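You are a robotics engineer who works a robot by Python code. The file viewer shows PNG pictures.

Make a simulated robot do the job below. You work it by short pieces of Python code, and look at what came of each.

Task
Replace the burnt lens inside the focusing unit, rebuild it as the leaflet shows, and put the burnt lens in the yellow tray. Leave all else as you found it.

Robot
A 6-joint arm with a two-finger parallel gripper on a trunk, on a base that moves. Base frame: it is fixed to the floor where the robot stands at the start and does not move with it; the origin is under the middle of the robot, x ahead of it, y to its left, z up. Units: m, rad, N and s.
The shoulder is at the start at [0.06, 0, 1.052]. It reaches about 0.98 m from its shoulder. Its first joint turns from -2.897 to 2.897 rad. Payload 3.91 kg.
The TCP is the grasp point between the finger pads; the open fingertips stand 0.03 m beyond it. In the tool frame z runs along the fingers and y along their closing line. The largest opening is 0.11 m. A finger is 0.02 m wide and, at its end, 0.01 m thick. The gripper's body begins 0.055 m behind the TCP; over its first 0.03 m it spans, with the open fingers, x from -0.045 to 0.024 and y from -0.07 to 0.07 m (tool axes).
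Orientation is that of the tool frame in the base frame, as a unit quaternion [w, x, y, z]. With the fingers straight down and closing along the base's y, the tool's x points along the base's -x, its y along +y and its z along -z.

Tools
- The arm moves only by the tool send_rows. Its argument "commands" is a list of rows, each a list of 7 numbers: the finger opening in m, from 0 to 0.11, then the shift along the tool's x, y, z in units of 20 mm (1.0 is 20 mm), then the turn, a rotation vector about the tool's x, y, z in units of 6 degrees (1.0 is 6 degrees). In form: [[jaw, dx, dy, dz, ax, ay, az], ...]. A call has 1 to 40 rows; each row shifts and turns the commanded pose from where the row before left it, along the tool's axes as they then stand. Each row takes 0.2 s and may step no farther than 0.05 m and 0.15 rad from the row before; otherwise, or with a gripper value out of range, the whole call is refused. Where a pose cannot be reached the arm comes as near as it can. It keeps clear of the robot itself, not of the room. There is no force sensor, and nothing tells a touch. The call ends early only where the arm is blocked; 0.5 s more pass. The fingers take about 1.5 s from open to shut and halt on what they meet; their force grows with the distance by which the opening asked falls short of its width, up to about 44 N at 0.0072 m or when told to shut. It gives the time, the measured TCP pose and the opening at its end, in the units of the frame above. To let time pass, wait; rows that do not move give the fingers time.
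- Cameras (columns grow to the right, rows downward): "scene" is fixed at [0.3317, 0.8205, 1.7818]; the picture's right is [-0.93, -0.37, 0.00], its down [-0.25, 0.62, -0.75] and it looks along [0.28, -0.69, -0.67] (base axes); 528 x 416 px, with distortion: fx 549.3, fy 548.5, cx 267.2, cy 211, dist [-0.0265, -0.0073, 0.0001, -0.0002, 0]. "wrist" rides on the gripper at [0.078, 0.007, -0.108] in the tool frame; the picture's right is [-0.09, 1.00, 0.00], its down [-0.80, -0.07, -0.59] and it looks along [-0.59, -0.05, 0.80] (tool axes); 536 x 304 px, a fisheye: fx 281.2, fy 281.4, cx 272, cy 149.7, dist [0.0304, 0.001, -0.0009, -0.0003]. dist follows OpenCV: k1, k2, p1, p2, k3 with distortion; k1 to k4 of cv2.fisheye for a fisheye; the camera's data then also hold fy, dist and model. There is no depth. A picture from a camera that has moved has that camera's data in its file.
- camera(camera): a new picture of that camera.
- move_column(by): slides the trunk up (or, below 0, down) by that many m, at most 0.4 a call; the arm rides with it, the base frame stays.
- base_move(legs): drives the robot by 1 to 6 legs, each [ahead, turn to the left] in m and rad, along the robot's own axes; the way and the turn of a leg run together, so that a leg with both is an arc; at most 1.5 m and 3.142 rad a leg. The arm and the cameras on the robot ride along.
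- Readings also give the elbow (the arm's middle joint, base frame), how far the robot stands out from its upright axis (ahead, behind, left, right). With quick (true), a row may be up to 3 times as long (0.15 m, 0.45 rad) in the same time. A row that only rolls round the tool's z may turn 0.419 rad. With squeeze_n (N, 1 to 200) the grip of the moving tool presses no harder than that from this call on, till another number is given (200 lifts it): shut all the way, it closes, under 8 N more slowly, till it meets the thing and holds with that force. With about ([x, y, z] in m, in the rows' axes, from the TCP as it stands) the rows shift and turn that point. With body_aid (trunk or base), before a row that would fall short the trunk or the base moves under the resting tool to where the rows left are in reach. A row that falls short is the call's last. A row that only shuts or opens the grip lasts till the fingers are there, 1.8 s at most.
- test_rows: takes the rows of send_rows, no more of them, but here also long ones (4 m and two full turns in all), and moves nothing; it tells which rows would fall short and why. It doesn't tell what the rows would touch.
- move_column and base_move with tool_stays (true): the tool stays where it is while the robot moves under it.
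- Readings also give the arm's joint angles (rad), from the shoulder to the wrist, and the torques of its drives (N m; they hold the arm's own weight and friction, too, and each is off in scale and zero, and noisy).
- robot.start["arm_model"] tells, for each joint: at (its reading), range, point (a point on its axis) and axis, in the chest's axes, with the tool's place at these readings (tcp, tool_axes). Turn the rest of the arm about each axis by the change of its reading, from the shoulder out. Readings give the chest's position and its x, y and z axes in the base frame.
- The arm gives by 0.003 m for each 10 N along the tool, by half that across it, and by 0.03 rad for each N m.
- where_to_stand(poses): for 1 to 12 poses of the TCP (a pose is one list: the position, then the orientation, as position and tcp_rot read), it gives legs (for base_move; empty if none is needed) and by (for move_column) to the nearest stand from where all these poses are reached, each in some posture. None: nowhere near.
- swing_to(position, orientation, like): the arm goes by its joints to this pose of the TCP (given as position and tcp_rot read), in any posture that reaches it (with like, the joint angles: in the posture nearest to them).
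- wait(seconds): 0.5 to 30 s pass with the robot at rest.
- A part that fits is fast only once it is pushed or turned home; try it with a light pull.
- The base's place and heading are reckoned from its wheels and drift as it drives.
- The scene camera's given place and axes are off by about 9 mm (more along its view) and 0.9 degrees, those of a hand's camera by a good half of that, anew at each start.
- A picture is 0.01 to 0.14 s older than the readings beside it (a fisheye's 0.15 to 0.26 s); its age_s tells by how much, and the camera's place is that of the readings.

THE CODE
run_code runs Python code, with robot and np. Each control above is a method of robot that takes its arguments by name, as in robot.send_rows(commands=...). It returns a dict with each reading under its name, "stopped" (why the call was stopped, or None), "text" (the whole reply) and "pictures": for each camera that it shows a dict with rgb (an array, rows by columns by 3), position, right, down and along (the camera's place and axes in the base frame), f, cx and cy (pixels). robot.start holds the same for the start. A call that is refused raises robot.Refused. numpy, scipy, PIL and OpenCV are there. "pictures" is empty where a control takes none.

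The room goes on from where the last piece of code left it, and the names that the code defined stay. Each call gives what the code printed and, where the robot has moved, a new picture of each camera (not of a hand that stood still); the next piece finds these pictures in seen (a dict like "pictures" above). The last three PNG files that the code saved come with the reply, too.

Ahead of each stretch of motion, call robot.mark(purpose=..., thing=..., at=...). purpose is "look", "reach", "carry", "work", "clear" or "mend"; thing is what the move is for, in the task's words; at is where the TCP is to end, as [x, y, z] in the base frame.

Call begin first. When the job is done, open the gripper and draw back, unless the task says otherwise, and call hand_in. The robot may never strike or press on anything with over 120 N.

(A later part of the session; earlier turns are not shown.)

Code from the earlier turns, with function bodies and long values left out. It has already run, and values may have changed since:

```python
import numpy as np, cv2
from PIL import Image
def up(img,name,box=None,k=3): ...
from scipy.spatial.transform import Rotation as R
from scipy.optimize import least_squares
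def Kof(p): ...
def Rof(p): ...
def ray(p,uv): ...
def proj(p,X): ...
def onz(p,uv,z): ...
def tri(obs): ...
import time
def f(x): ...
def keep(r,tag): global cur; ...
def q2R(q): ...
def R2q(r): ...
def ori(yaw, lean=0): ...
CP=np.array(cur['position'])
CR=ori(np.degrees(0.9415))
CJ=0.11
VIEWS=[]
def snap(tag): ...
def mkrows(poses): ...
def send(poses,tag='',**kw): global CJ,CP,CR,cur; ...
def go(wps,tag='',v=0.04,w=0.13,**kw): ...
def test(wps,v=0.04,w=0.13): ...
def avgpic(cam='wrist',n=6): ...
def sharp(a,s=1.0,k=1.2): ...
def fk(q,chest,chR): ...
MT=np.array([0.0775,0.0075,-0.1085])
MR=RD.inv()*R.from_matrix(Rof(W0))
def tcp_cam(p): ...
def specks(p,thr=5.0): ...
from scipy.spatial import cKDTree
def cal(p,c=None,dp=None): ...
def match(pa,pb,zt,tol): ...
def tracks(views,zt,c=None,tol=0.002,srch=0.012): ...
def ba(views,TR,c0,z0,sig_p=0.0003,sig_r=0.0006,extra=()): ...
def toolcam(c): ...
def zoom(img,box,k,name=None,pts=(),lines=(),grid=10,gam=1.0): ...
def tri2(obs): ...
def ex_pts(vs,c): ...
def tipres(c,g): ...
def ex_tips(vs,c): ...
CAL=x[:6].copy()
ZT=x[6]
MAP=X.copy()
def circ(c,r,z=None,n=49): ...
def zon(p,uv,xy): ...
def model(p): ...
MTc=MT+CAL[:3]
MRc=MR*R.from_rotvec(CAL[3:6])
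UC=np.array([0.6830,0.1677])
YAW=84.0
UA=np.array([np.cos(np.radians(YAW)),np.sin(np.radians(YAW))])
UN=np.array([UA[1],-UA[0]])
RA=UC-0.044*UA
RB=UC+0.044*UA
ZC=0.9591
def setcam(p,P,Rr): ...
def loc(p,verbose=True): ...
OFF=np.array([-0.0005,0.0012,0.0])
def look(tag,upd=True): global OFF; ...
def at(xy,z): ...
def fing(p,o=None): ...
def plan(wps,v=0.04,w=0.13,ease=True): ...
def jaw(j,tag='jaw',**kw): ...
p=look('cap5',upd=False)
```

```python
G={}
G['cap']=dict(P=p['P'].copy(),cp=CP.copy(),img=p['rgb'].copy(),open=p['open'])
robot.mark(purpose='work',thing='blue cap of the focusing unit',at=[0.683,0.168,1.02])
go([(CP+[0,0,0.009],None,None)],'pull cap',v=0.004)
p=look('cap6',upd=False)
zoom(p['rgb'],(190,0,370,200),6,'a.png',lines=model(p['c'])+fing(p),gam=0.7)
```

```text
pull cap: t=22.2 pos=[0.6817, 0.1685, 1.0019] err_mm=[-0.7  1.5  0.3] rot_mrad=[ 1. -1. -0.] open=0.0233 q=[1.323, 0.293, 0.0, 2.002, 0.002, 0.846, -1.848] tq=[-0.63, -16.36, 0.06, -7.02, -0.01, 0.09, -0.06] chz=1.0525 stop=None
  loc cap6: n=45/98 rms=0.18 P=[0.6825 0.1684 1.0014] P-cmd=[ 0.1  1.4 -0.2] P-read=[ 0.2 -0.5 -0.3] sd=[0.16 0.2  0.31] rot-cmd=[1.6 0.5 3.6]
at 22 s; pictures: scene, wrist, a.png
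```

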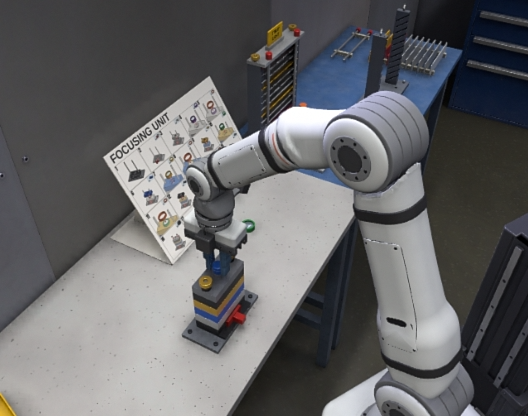

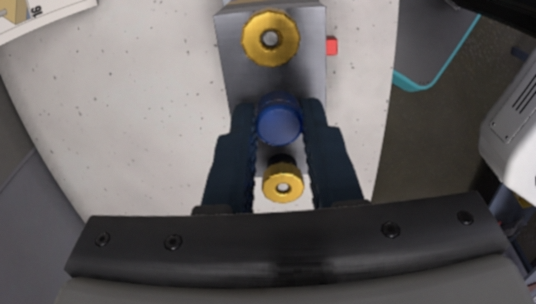

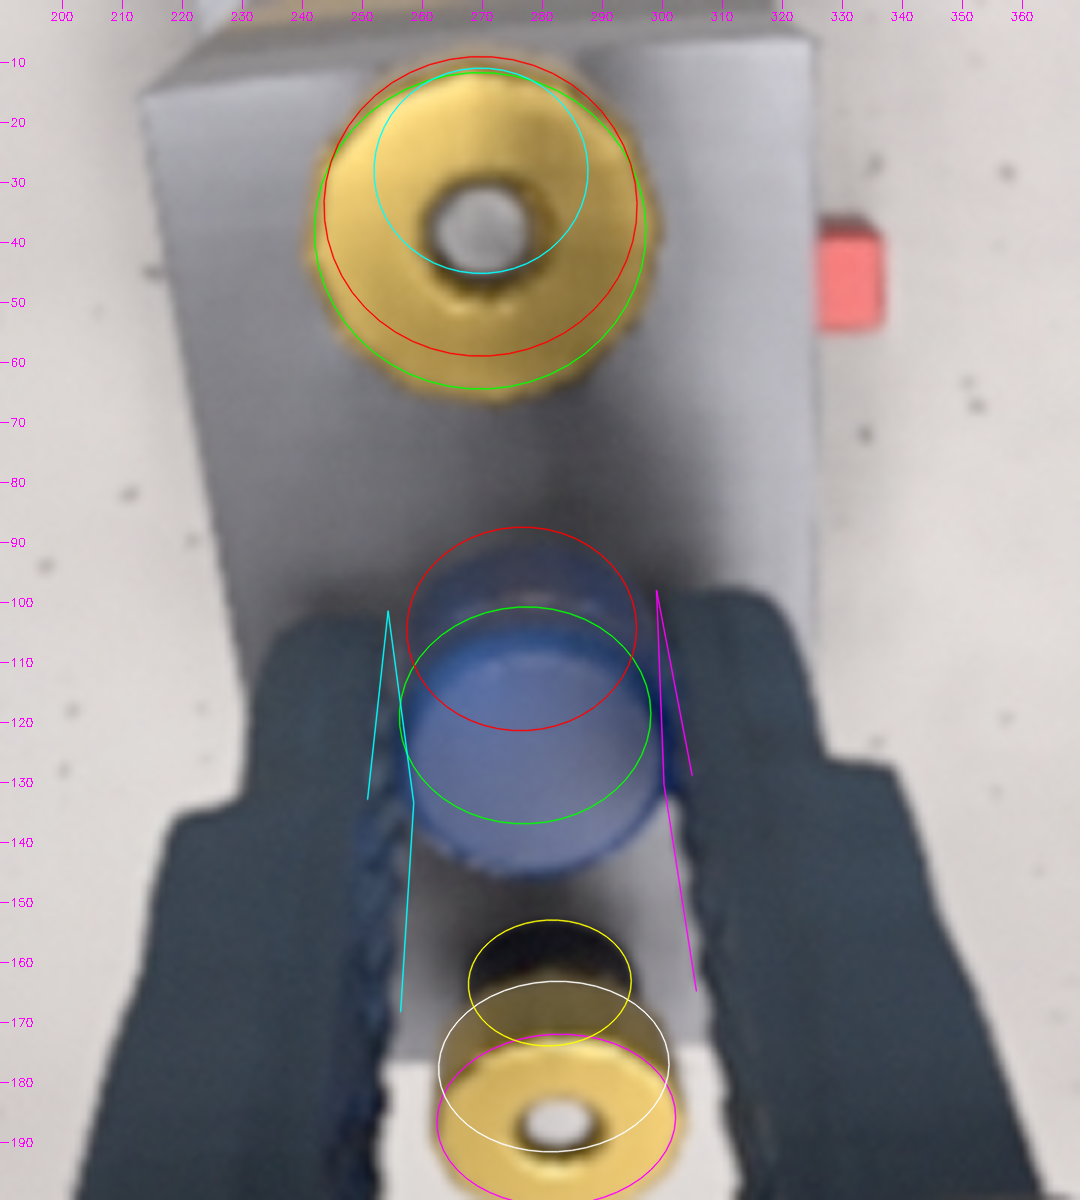

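```python
def un(u,n): return UC+u*UA+n*UN
SP=dict(cap=un(0.17,0.14),nutB=un(0.125,0.14),nutA=un(0.08,0.14),wB=un(0.035,0.14),wA=un(-0.01,0.14),
        ring1=un(0.20,0.05),red=un(0.26,0.05),ring2=un(0.20,-0.03),burnt=un(0.29,0.14),cover=un(-0.17,0.05),black=un(-0.17,-0.045))
print(SP)
OFF=np.array([0.0005,0.0015,0.0005])
robot.mark(purpose='carry',thing='blue cap of the focusing unit',at=[*SP['cap'],0.854])
go([(CP+[0,0,0.035],None,None),(at(un(0.03,0.07),1.04),None,None)],'lift cap',v=[0.02,0.04])
p=look('cap7')
zoom(p['rgb'],(230,0,480,200),6,'a.png',gam=0.7)
def scn(box,k,name,n=1,**kw):
    r=robot.camera(camera='scene')['pictures']['scene']
    zoom(r['rgb'],box,k,name,**kw);return r
_=scn((130,200,270,330),9,'b.png')
```

```text
{'cap': array([0.84  , 0.3221]), 'nutB': array([0.8353, 0.2774]), 'nutA': array([0.8306, 0.2326]), 'wB': array([0.8259, 0.1879]), 'wA': array([0.8212, 0.1431]), 'ring1': array([0.7536, 0.3614]), 'red': array([0.7599, 0.421 ]), 'ring2': array([0.6741, 0.3697]), 'burnt': array([0.8525, 0.4415]), 'cover': array([ 0.715 , -0.0066]), 'black': array([0.6205, 0.0033])}
lift cap: t=23.8 pos=[0.7573, 0.1884, 1.0405] err_mm=[ 2.  -0.3  1. ] rot_mrad=[ 0.  3. -1.] open=0.0233 q=[1.234, 0.382, 0.0, 1.747, 0.0, 1.012, -1.758] tq=[-0.24, -19.13, 0.44, -7.32, 0.09, -0.06, -0.14] chz=1.0525 stop=None
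  loc cap7: n=44/100 rms=0.20 P=[0.7558 0.1888 1.0403] P-cmd=[0.6 0.1 0.8] P-read=[-1.5  0.   0.2] sd=[0.26 0.22 0.26] rot-cmd=[1.7 5.1 3.7]
at 24 s; pictures: scene, wrist, a.png, b.png
```

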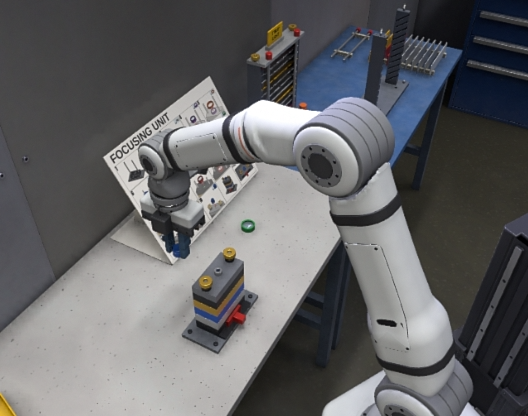

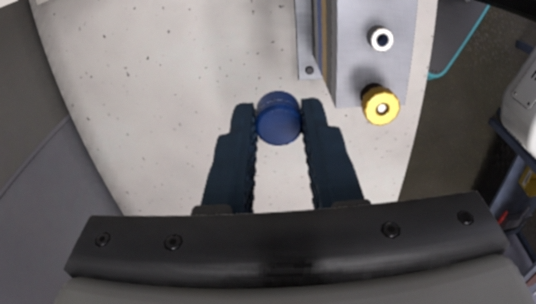

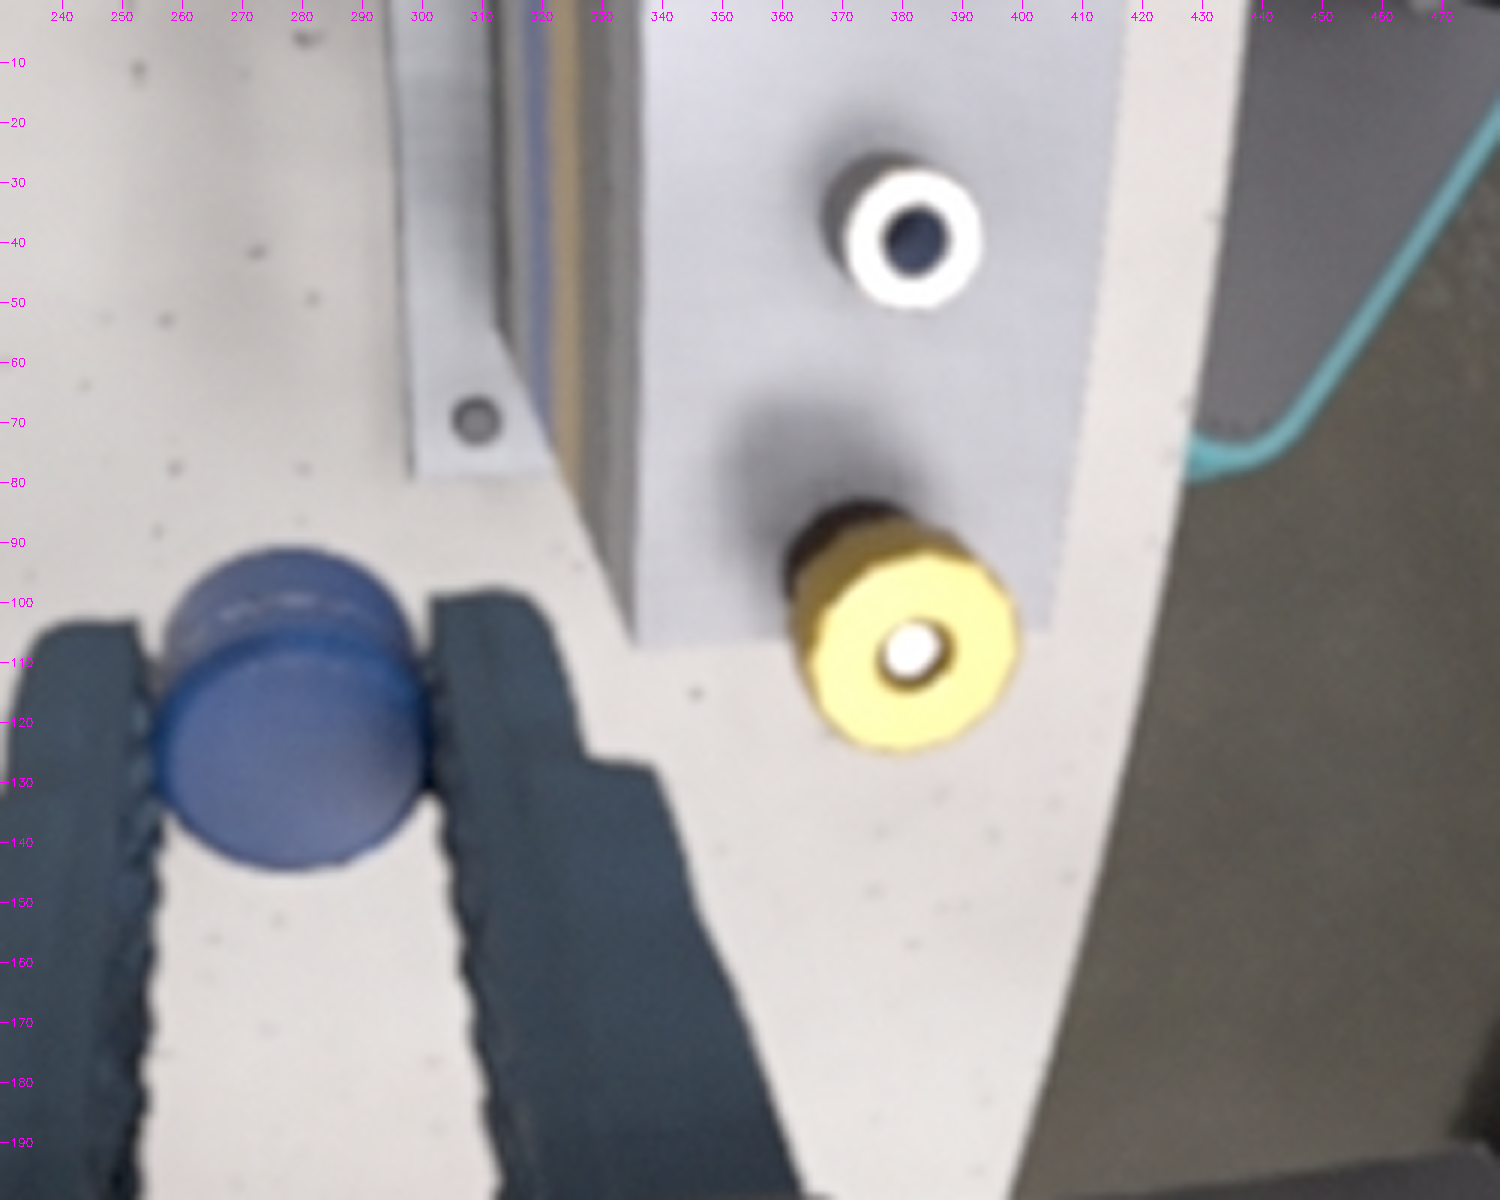

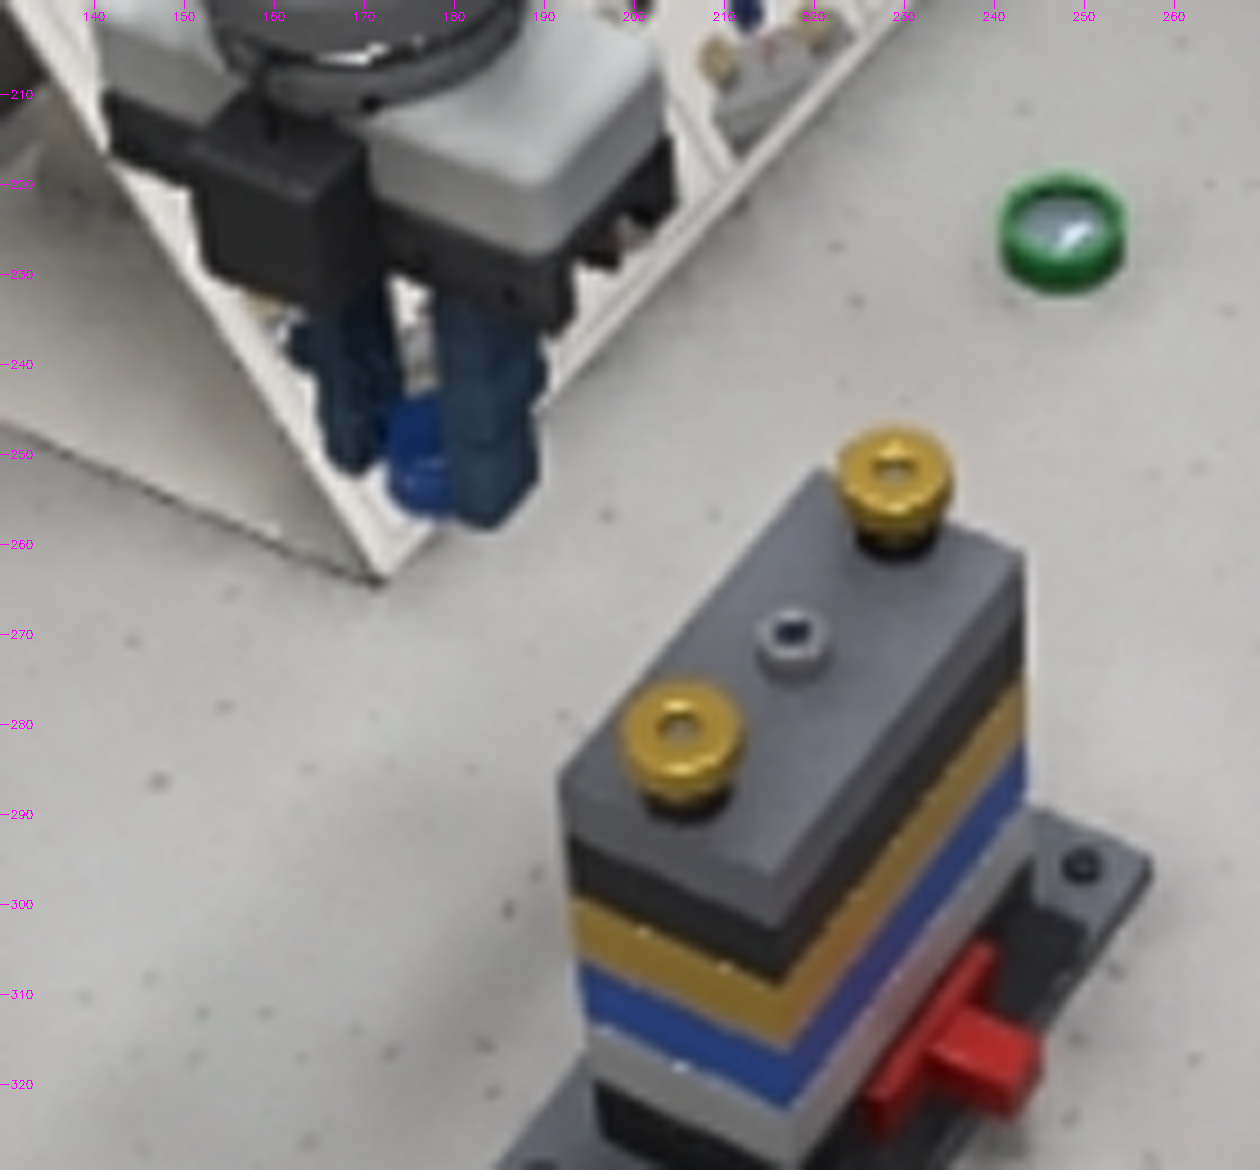

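```python
h=G['cap']['P'][2]-ZC; G['cap']['h']=h
go([(at(un(0.12,0.135),0.98),None,None),(at(SP['cap'],0.90),None,None),(at(SP['cap'],ZT+h+0.008),None,None)],'to spot',v=[0.04,0.04,0.025])
p=look('cap8')
go([(at(SP['cap'],ZT+h-0.0005),None,None)],'set cap',v=0.006)
p=look('cap9',upd=False)
zoom(p['rgb'],(190,0,370,200),6,'a.png',lines=fing(p),gam=0.7)
```

```text
to spot: t=25.9 pos=[0.8365, 0.3239, 0.8627] err_mm=[-2.9  1.8  1.7] rot_mrad=[ 0.  0. -0.] open=0.0233 q=[0.965, 0.756, 0.0, 1.653, 0.002, 0.731, -1.491] tq=[-0.54, -23.42, 0.26, -5.87, 0.03, -0.11, -0.06] chz=1.0525 stop=None
  loc cap8: n=29/76 rms=0.28 P=[0.8375 0.3238 0.8622] P-cmd=[-2.   1.7  1.2] P-read=[-0.1 -0.   0.5] sd=[0.07 0.07 0.06] rot-cmd=[ 5.4 -0.8  2.1]
set cap: t=26.9 pos=[0.8421, 0.3216, 0.8545] err_mm=[0.1 1.2 2.5] rot_mrad=[ 3. -0. -1.] open=0.0233 q=[0.97, 0.778, 0.0, 1.639, 0.002, 0.726, -1.494] tq=[0.22, -23.01, 0.58, -6.08, -0.13, -0.08, -0.05] chz=1.0526 stop=None
  loc cap9: n=23/64 rms=0.24 P=[0.8411 0.3222 0.8527] P-cmd=[-0.9  1.8  0.7] P-read=[-1.1  0.7 -1.2] sd=[0.08 0.07 0.06] rot-cmd=[ 5.2 -1.8  1.6]
at 27 s; pictures: scene, wrist, a.png
```

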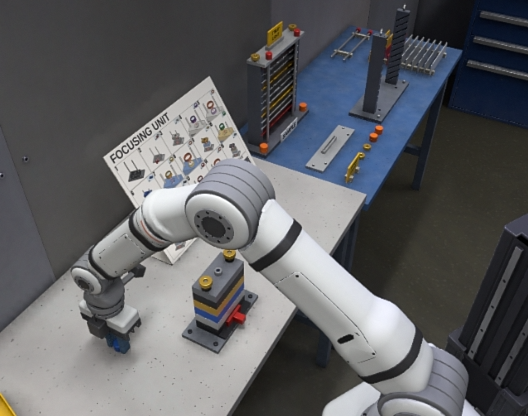

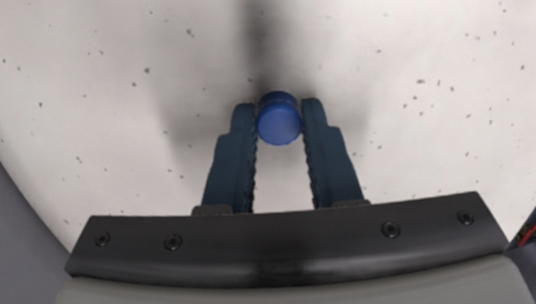

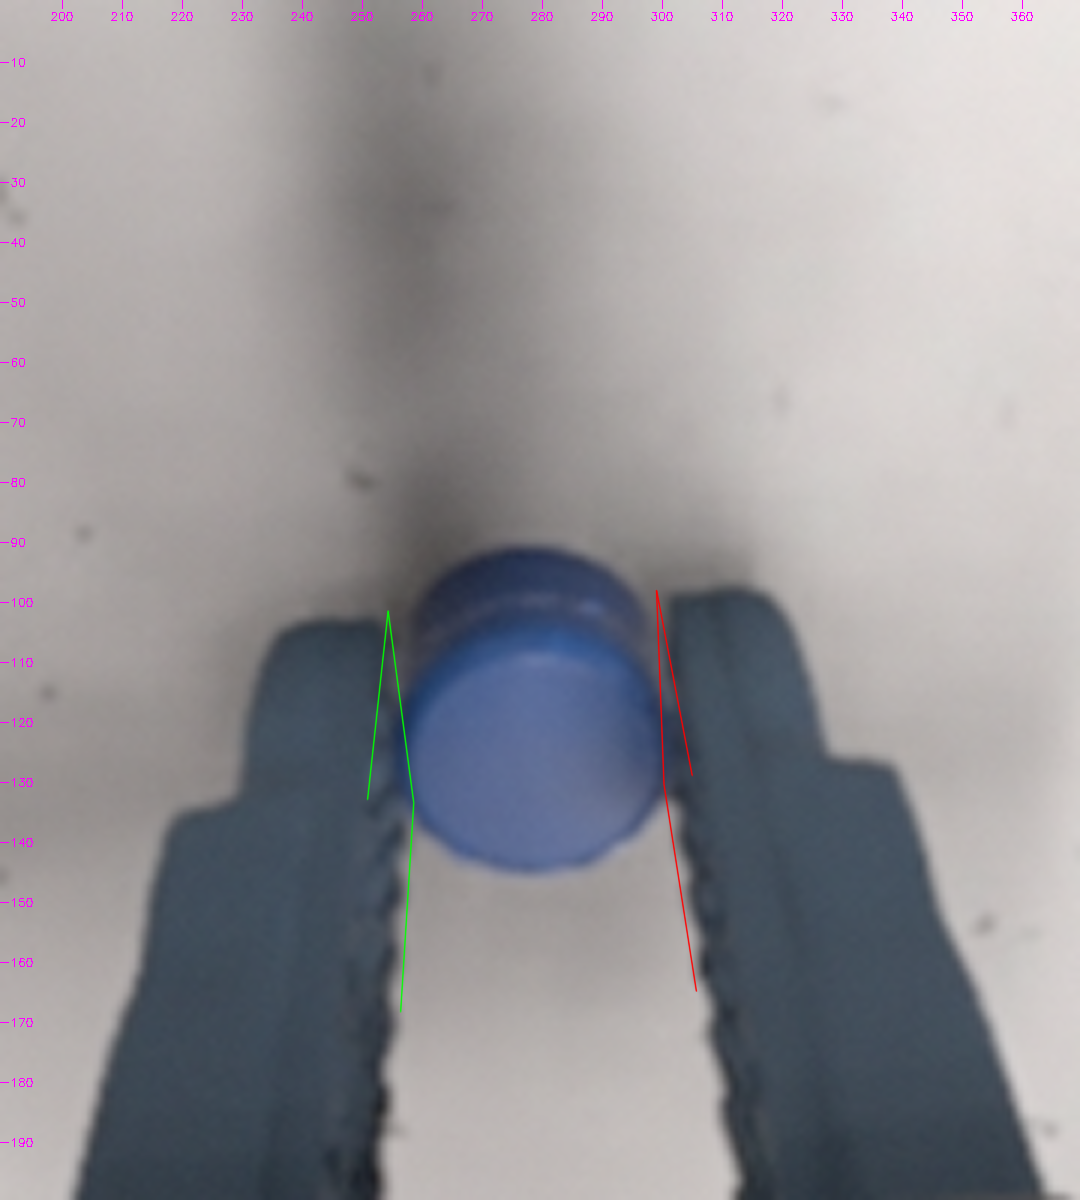

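```python
robot.mark(purpose='clear',thing='blue cap of the focusing unit',at=[*SP['cap'],0.90])
jaw(0.04,'release cap')
p=look('cap10',upd=False);G['cap']['Pt']=p['P'].copy();G['cap']['cpt']=CP.copy();G['cap']['imgt']=p['rgb'].copy()
zoom(p['rgb'],(190,0,370,200),5,'a.png',lines=fing(p),gam=0.7)
robot.mark(purpose='reach',thing='left brass nut',at=[*RB,1.0])
OFF=np.array([0.0005,0.0015,0.0005])
ps=plan([(CP+[0,0,0.03],None,None),(at(un(0.14,0.12),0.97),ori(20),None),(at(un(0.09,0.06),1.04),ori(-80),None)],v=0.035,w=0.29)
print(len(ps))
send(ps,'to nutB 1',quick=True)
p=look('nutB0',upd=False)
send(plan([(at(RB,1.04),ori(-160),None),(at(RB,1.021),ori(-181),None)],v=0.02,w=0.29),'to nutB 2',quick=True)
p=look('nutB1')
def poly(c,r,z,a0,n=12):
    a=np.radians(a0)+np.linspace(0,2*np.pi,n+1);return np.c_[c[0]+r*np.cos(a),c[1]+r*np.sin(a),np.full(n+1,z)]
zoom(p['rgb'],(170,0,370,200),6,'b.png',lines=[proj(p['c'],circ(RB,0.013,ZC+0.022)),proj(p['c'],circ(RB,0.003,ZC+0.0213)),proj(p['c'],circ(RA,0.003,ZC+0.0213))]+fing(p),gam=0.7)
```

```text
release cap: t=27.7 pos=[0.8424, 0.3218, 0.8518] err_mm=[ 0.4  1.4 -0.2] rot_mrad=[ 0.  0. -1.] open=0.0401 q=[0.97, 0.78, 0.0, 1.639, 0.002, 0.723, -1.494] tq=[-0.64, -24.53, 0.28, -5.99, 0.05, -0.04, -0.06] chz=1.0525 stop=None
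  loc cap10: n=24/62 rms=0.29 P=[0.8414 0.3218 0.8513] P-cmd=[-0.6  1.4 -0.7] P-read=[-1.2 -0.1 -0.6] sd=[0.08 0.07 0.07] rot-cmd=[ 5.4 -1.8  1.3]
13
to nutB 1: t=30.7 pos=[0.7517, 0.25, 1.041] err_mm=[0.1 0.6 1.5] rot_mrad=[ 0. -3. -6.] open=0.0401 q=[1.117, 0.339, 0.0, 1.813, -0.002, 0.988, 1.225] tq=[-0.29, -16.8, 0.27, -7.76, 0.07, 0.07, -0.08] chz=1.0525 stop=None
  loc nutB0: n=44/83 rms=0.20 P=[0.7532 0.2498 1.0386] P-cmd=[ 1.6  0.3 -0.9] P-read=[ 1.8  0.1 -2. ] sd=[0.28 0.27 0.26] rot-cmd=[-5.8 -2.8 23.3]
to nutB 2: t=32.7 pos=[0.6874, 0.2118, 1.021] err_mm=[0.3 1.8 0.5] rot_mrad=[-0. -4.  1.] open=0.0401 q=[1.227, 0.246, 0.0, 2.012, 0.002, 0.88, 2.871] tq=[-0.78, -15.56, 0.45, -6.95, -0.06, -0.12, -0.1] chz=1.0525 stop=None
  loc nutB1: n=57/117 rms=0.12 P=[0.6876 0.211  1.0199] P-cmd=[ 0.5  1.1 -0.6] P-read=[ 0.3 -1.  -0.8] sd=[0.24 0.14 0.06] rot-cmd=[ 0.4 -2.8  4.2]
at 33 s; pictures: scene, wrist, a.png, b.png
```

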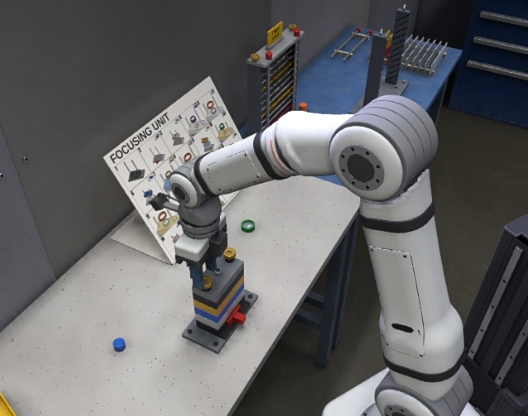

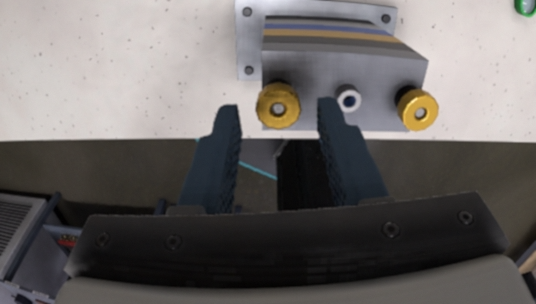

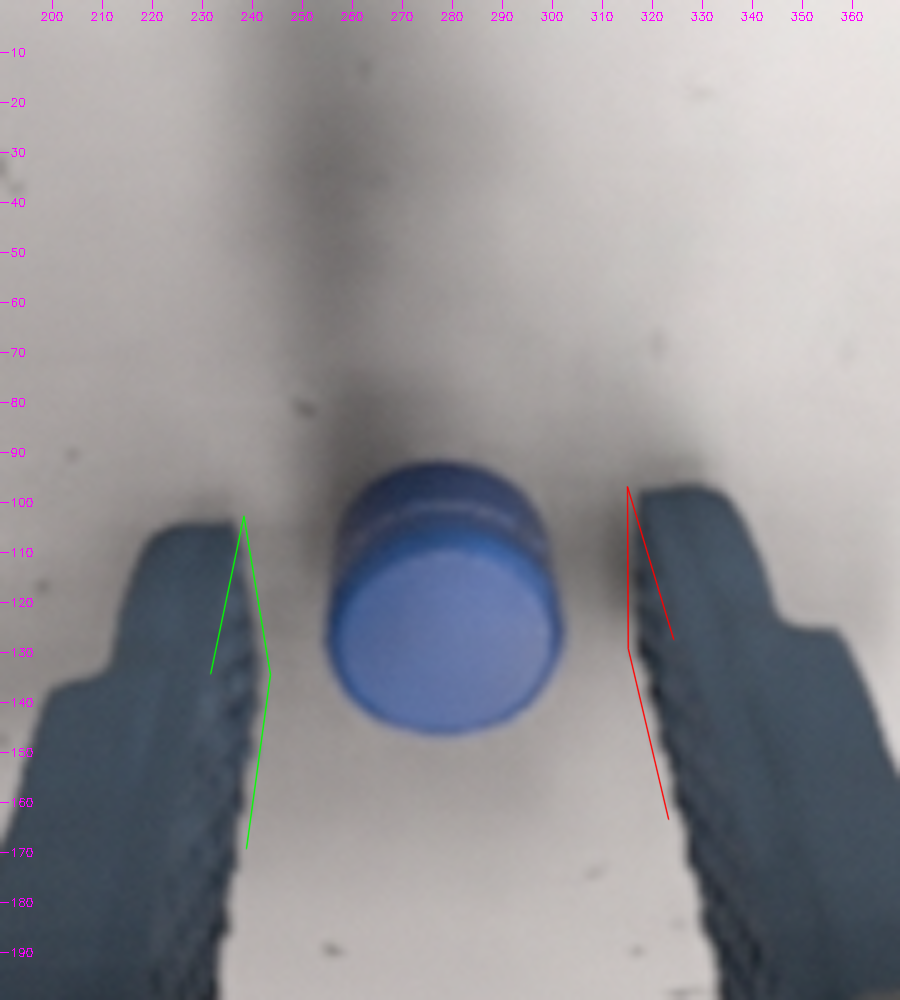

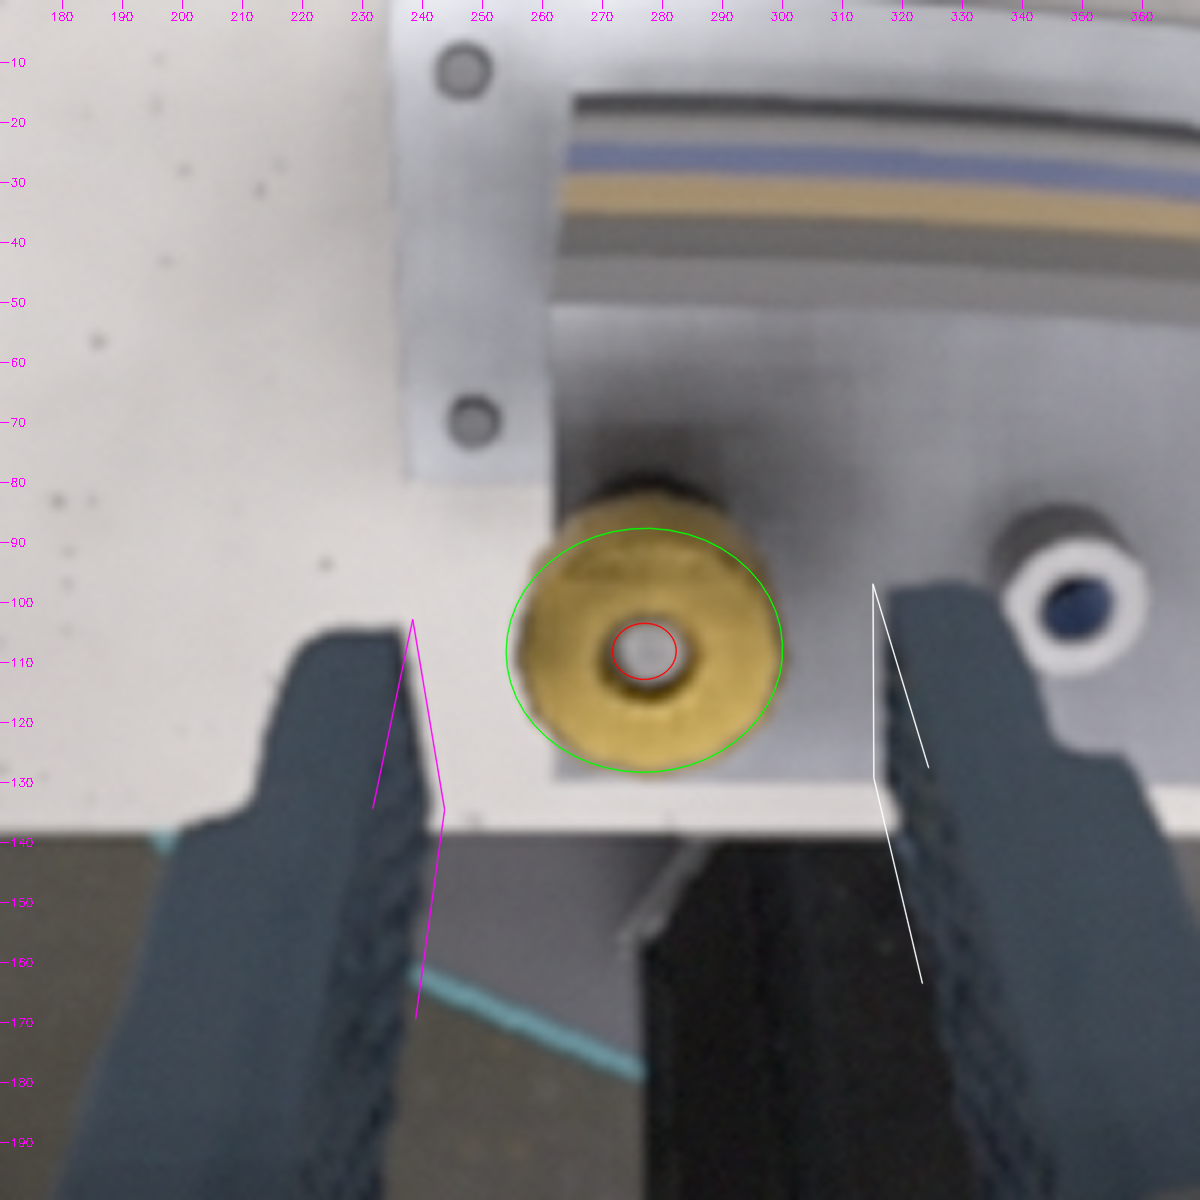

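```python
go([(at(RB,1.0),None,0.036)],'down nutB',v=0.012)
p=look('nutB2',upd=False)
jaw(0.0,'grip nutB',squeeze_n=200)
p=look('nutB3',upd=False)
def nutz(p,rod,name=None,k=8):
    return zoom(p['rgb'],(225,70,335,170),k,name,lines=[proj(p['c'],circ(rod,0.0125,ZC+0.022)),proj(p['c'],circ(rod,0.003,ZC+0.0213))],gam=0.7)
A=nutz(p,RB)
G['nutB']=dict(P=p['P'].copy(),cp=CP.copy(),img=p['rgb'].copy(),open=p['open'])
robot.mark(purpose='work',thing='left brass nut',at=[*RB,1.002])
def roll(deg,dz=0,step=20,tag='roll',**kw):
    n=int(np.ceil(abs(deg)/step));w=np.ones(n+1);w[0]=0.6;w[-1]=0.4;u=np.cumsum(w)/w.sum()
    ps=[(CP+np.array([0,0,dz])*t,R.from_euler('z',deg*t,degrees=True)*CR,CJ) for t in u]
    return send(ps,tag,**kw)
roll(90,0,step=15)
p=look('nutB4',upd=False)
Image.fromarray(np.hstack([A,nutz(p,RB)])).save('a.png')
```

```text
down nutB: t=33.7 pos=[0.6869, 0.213, 1.0002] err_mm=[-0.2  2.6 -0.4] rot_mrad=[-0. -4.  1.] open=0.0361 q=[1.229, 0.274, 0.0, 2.035, 0.002, 0.829, 2.869] tq=[-0.5, -16.04, 0.37, -6.68, 0.13, -0.1, -0.1] chz=1.0525 stop=None
  loc nutB2: n=55/119 rms=0.14 P=[0.6875 0.2118 1.0012] P-cmd=[0.5 1.5 0.6] P-read=[ 0.8 -1.1  0.6] sd=[0.21 0.13 0.06] rot-cmd=[ 0.5 -1.4  6. ]
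grip nutB: t=34.5 pos=[0.6868, 0.2125, 1.0003] err_mm=[-0.3  2.1 -0.3] rot_mrad=[-0. -4.  1.] open=0.0247 q=[1.229, 0.272, 0.0, 2.037, 0.0, 0.829, 2.869] tq=[-0.99, -15.25, 0.46, -6.7, 0.22, 0.16, 0.05] chz=1.0525 stop=None
  loc nutB3: n=56/120 rms=0.13 P=[0.6865 0.211  1.0005] P-cmd=[-0.6  0.7 -0.1] P-read=[-0.1 -1.4 -0.2] sd=[0.2  0.13 0.06] rot-cmd=[-0.4 -1.9  6.3]
roll: t=36.3 pos=[0.6869, 0.2103, 1.0019] err_mm=[-0.2 -0.1  1.3] rot_mrad=[ 3. -0.  0.] open=0.0247 q=[1.232, 0.276, 0.0, 2.03, 0.005, 0.836, 1.293] tq=[-0.65, -14.77, 0.35, -6.4, 0.0, 0.03, -0.03] chz=1.0525 stop=None
  loc nutB4: n=37/83 rms=0.18 P=[0.6878 0.2104 1.0005] P-cmd=[ 0.7  0.  -0.1] P-read=[ 0.8 -0.6 -1.2] sd=[0.19 0.29 0.35] rot-cmd=[ -1.1  -0.1 -32.4]
at 36 s; pictures: scene, wrist, a.png
```

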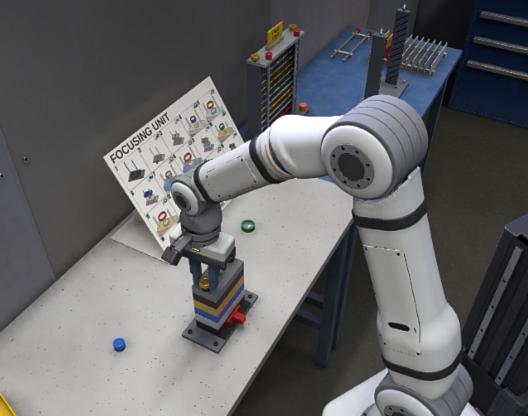

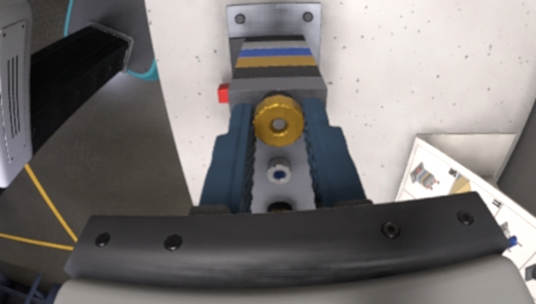

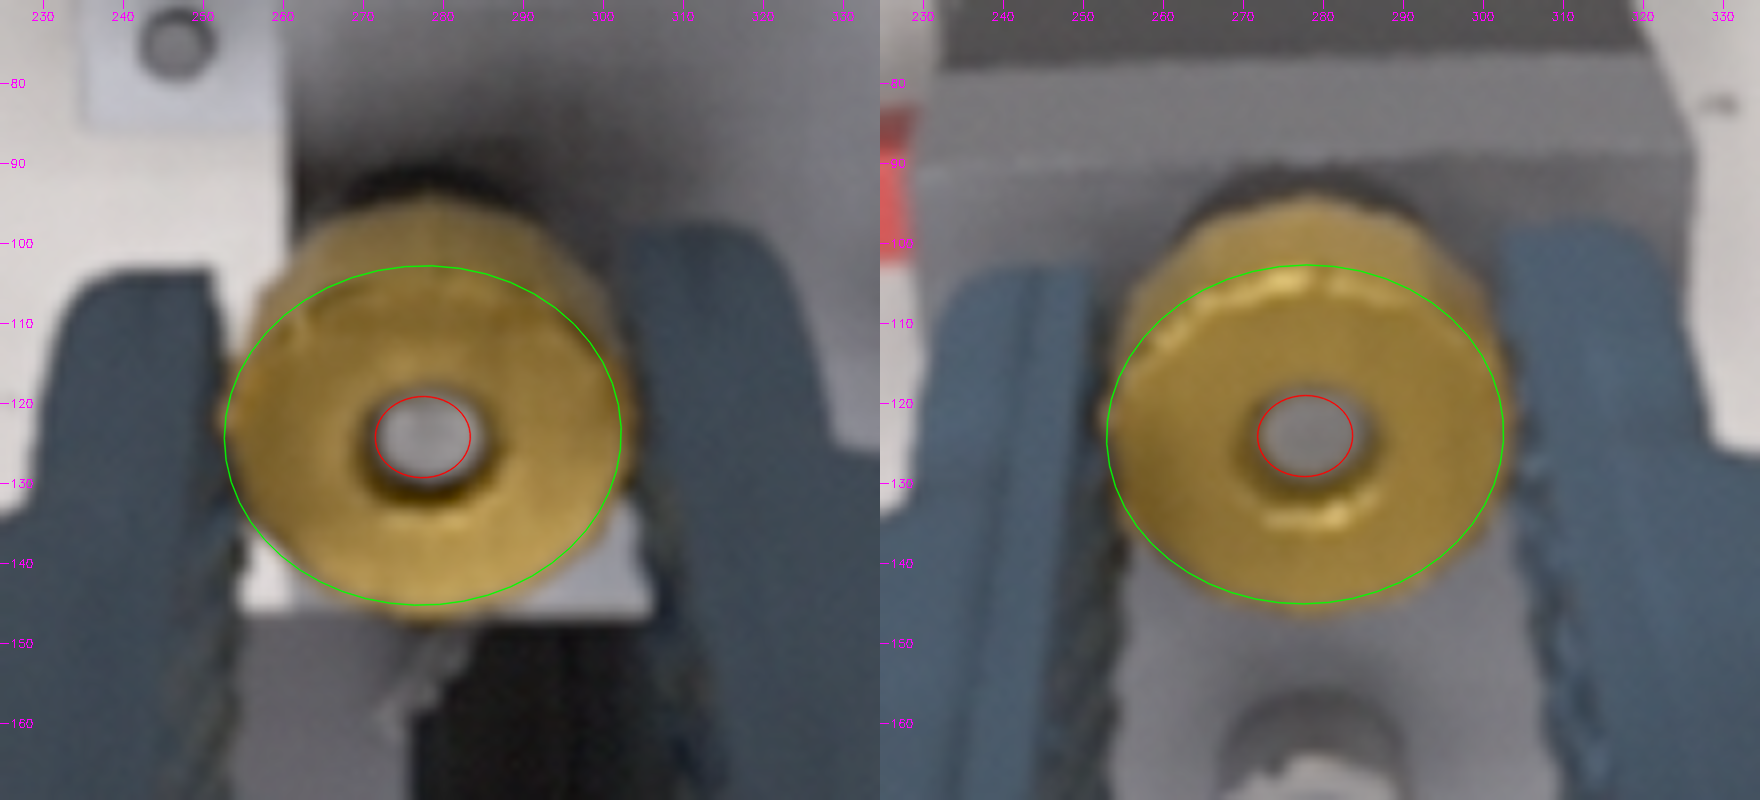

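```python
p=look('nutB4b',upd=False);A=nutz(p,RB)
go([(CP+[0,0,0.005],None,None)],'light pull',v=0.003)
p=look('nutB5',upd=False)
Image.fromarray(np.hstack([A,nutz(p,RB)])).save('a.png')
```

```text
loc nutB4b: n=37/88 rms=0.18 P=[0.6878 0.2105 1.0004] P-cmd=[ 0.7  0.1 -0.2] P-read=[ 0.8 -0.5 -1.3] sd=[0.19 0.29 0.35] rot-cmd=[ -1.6  -0.3 -32.7]
light pull: t=37.1 pos=[0.6868, 0.2103, 1.0019] err_mm=[-0.3 -0.1 -3.7] rot_mrad=[ 3. -0.  0.] open=0.0247 q=[1.232, 0.274, 0.0, 2.032, 0.005, 0.836, 1.295] tq=[-1.55, -19.67, 0.36, -9.07, 0.4, 0.47, 0.0] chz=1.051 stop=None
  loc nutB5: n=36/83 rms=0.17 P=[0.6879 0.2104 1.0005] P-cmd=[ 0.8 -0.  -5.1] P-read=[ 1.  -0.6 -1.2] sd=[0.19 0.3  0.36] rot-cmd=[-0.6  0.   3.5]
at 37 s; pictures: scene, wrist, a.png
```

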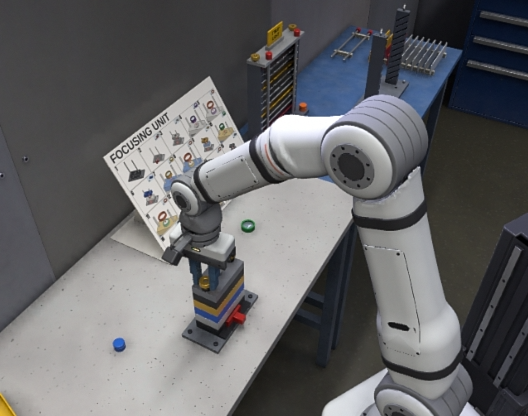

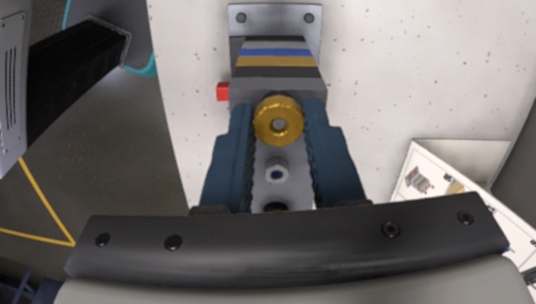

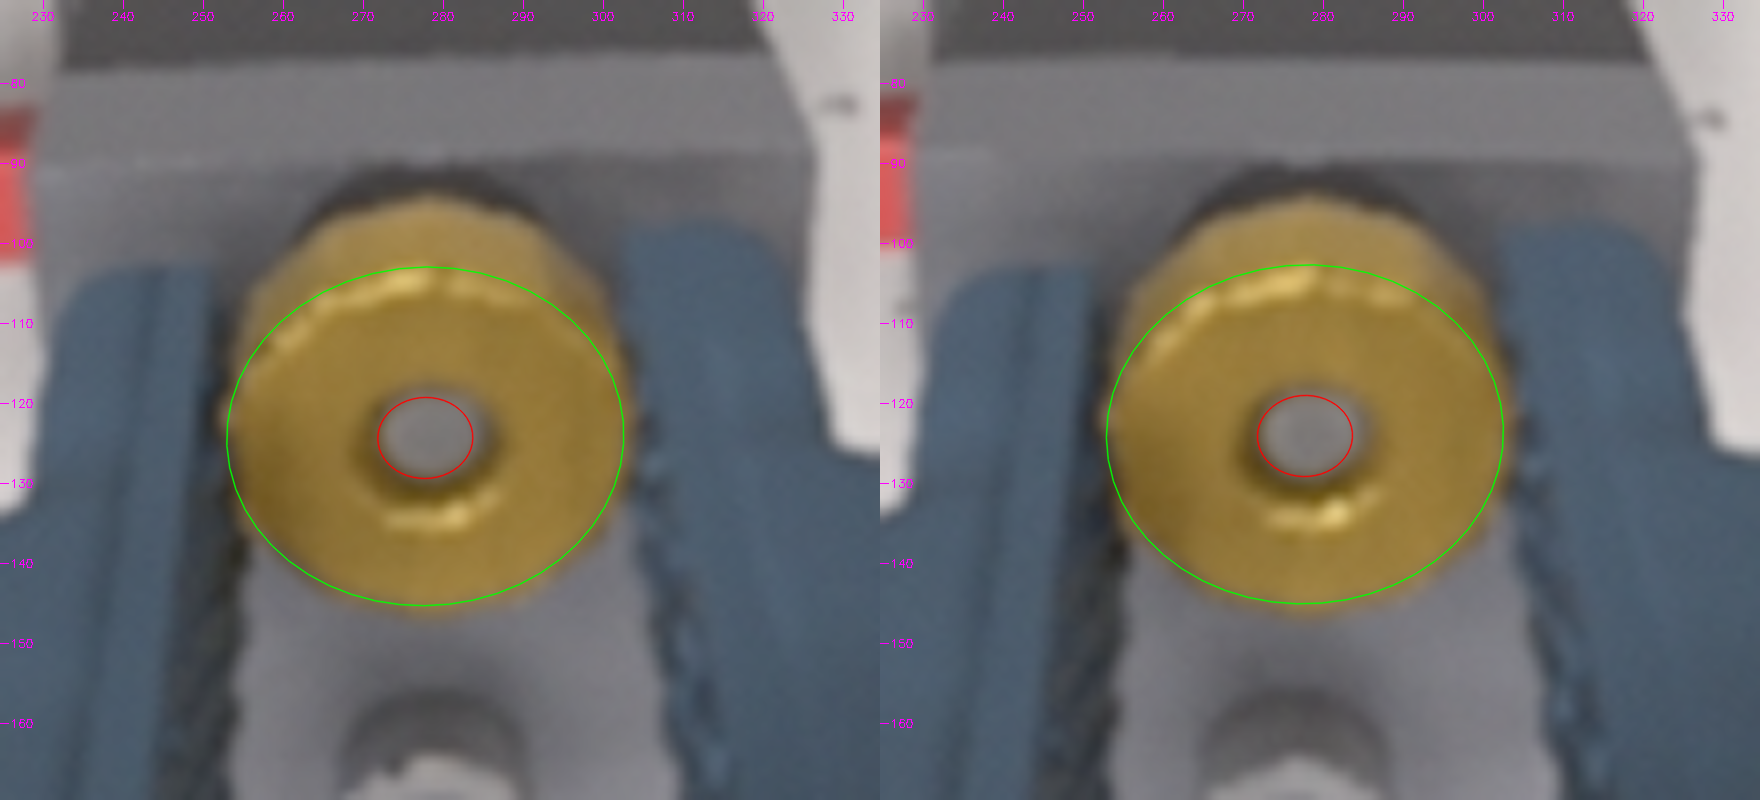

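```python
def roll(deg,dz=0,step=20,tag='roll',**kw):
    n=int(np.ceil(abs(deg)/step));w=np.r_[0.6,np.ones(n-1),0.45,0.08];u=np.cumsum(w)/w.sum()
    ps=[(CP+np.array([0,0,dz])*t,R.from_euler('z',deg*t,degrees=True)*CR,CJ) for t in u]
    return send(ps,tag,**kw)
go([(CP+[0,0,-0.002],None,None)],'ease',v=0.003)
roll(120,0,step=20)
p=look('nutB6',upd=False);A=nutz(p,RB)
Image.fromarray(A).save('a.png')
```

```text
ease: t=37.8 pos=[0.6868, 0.2103, 1.0019] err_mm=[-0.3 -0.1 -1.7] rot_mrad=[ 3. -0.  0.] open=0.0247 q=[1.232, 0.274, 0.0, 2.032, 0.005, 0.834, 1.295] tq=[-0.44, -17.93, 0.29, -6.8, 0.32, 0.82, -0.09] chz=1.0513 stop=None
roll: t=39.7 pos=[0.6881, 0.2122, 1.0016] err_mm=[ 1.   1.8 -2. ] rot_mrad=[-2. -1. 10.] open=0.0247 q=[1.227, 0.274, 0.0, 2.032, -0.003, 0.836, -0.798] tq=[0.56, -18.08, 0.39, -6.95, -0.6, 0.75, -0.13] chz=1.0529 stop=None
  loc nutB6: n=57/148 rms=0.15 P=[0.6887 0.2119 1.0013] P-cmd=[ 1.6  1.5 -2.3] P-read=[-0.2 -0.2 -0.3] sd=[0.18 0.13 0.12] rot-cmd=[ -1.6   1.  -11. ]
at 40 s; pictures: scene, wrist, a.png
```

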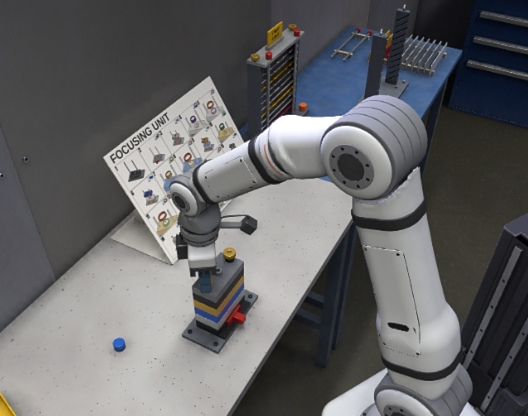

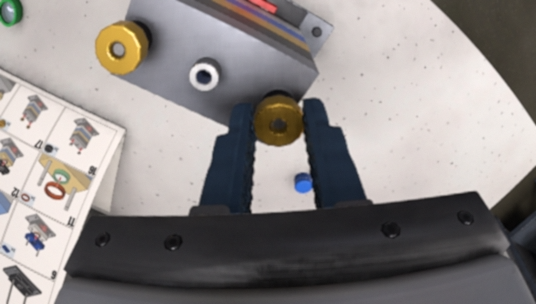

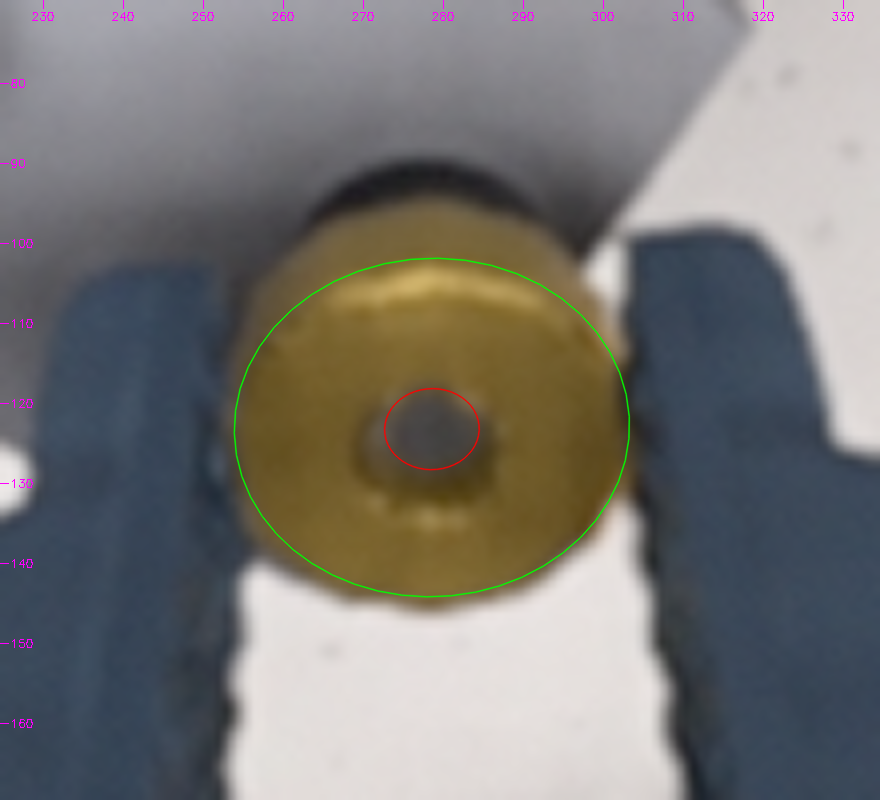

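```python
roll(122,0.0005,step=21)
p=look('nutB7',upd=False);A=nutz(p,RB)
Image.fromarray(A).save('a.png')
```

```text
roll: t=41.7 pos=[0.6862, 0.2115, 1.0024] err_mm=[-0.9  1.1 -1.7] rot_mrad=[ 2. -1.  5.] open=0.0247 q=[1.23, 0.272, 0.0, 2.033, 0.003, 0.836, -2.932] tq=[0.22, -17.56, 0.24, -7.57, -0.53, 0.44, -0.11] chz=1.0529 stop=None
  loc nutB7: n=58/115 rms=0.13 P=[0.6869 0.2112 1.0016] P-cmd=[-0.2  0.9 -2.5] P-read=[-0.1 -0.5 -0.4] sd=[0.17 0.11 0.15] rot-cmd=[ 3.6  2.1 -0.6]
at 42 s; pictures: scene, wrist, a.png
```

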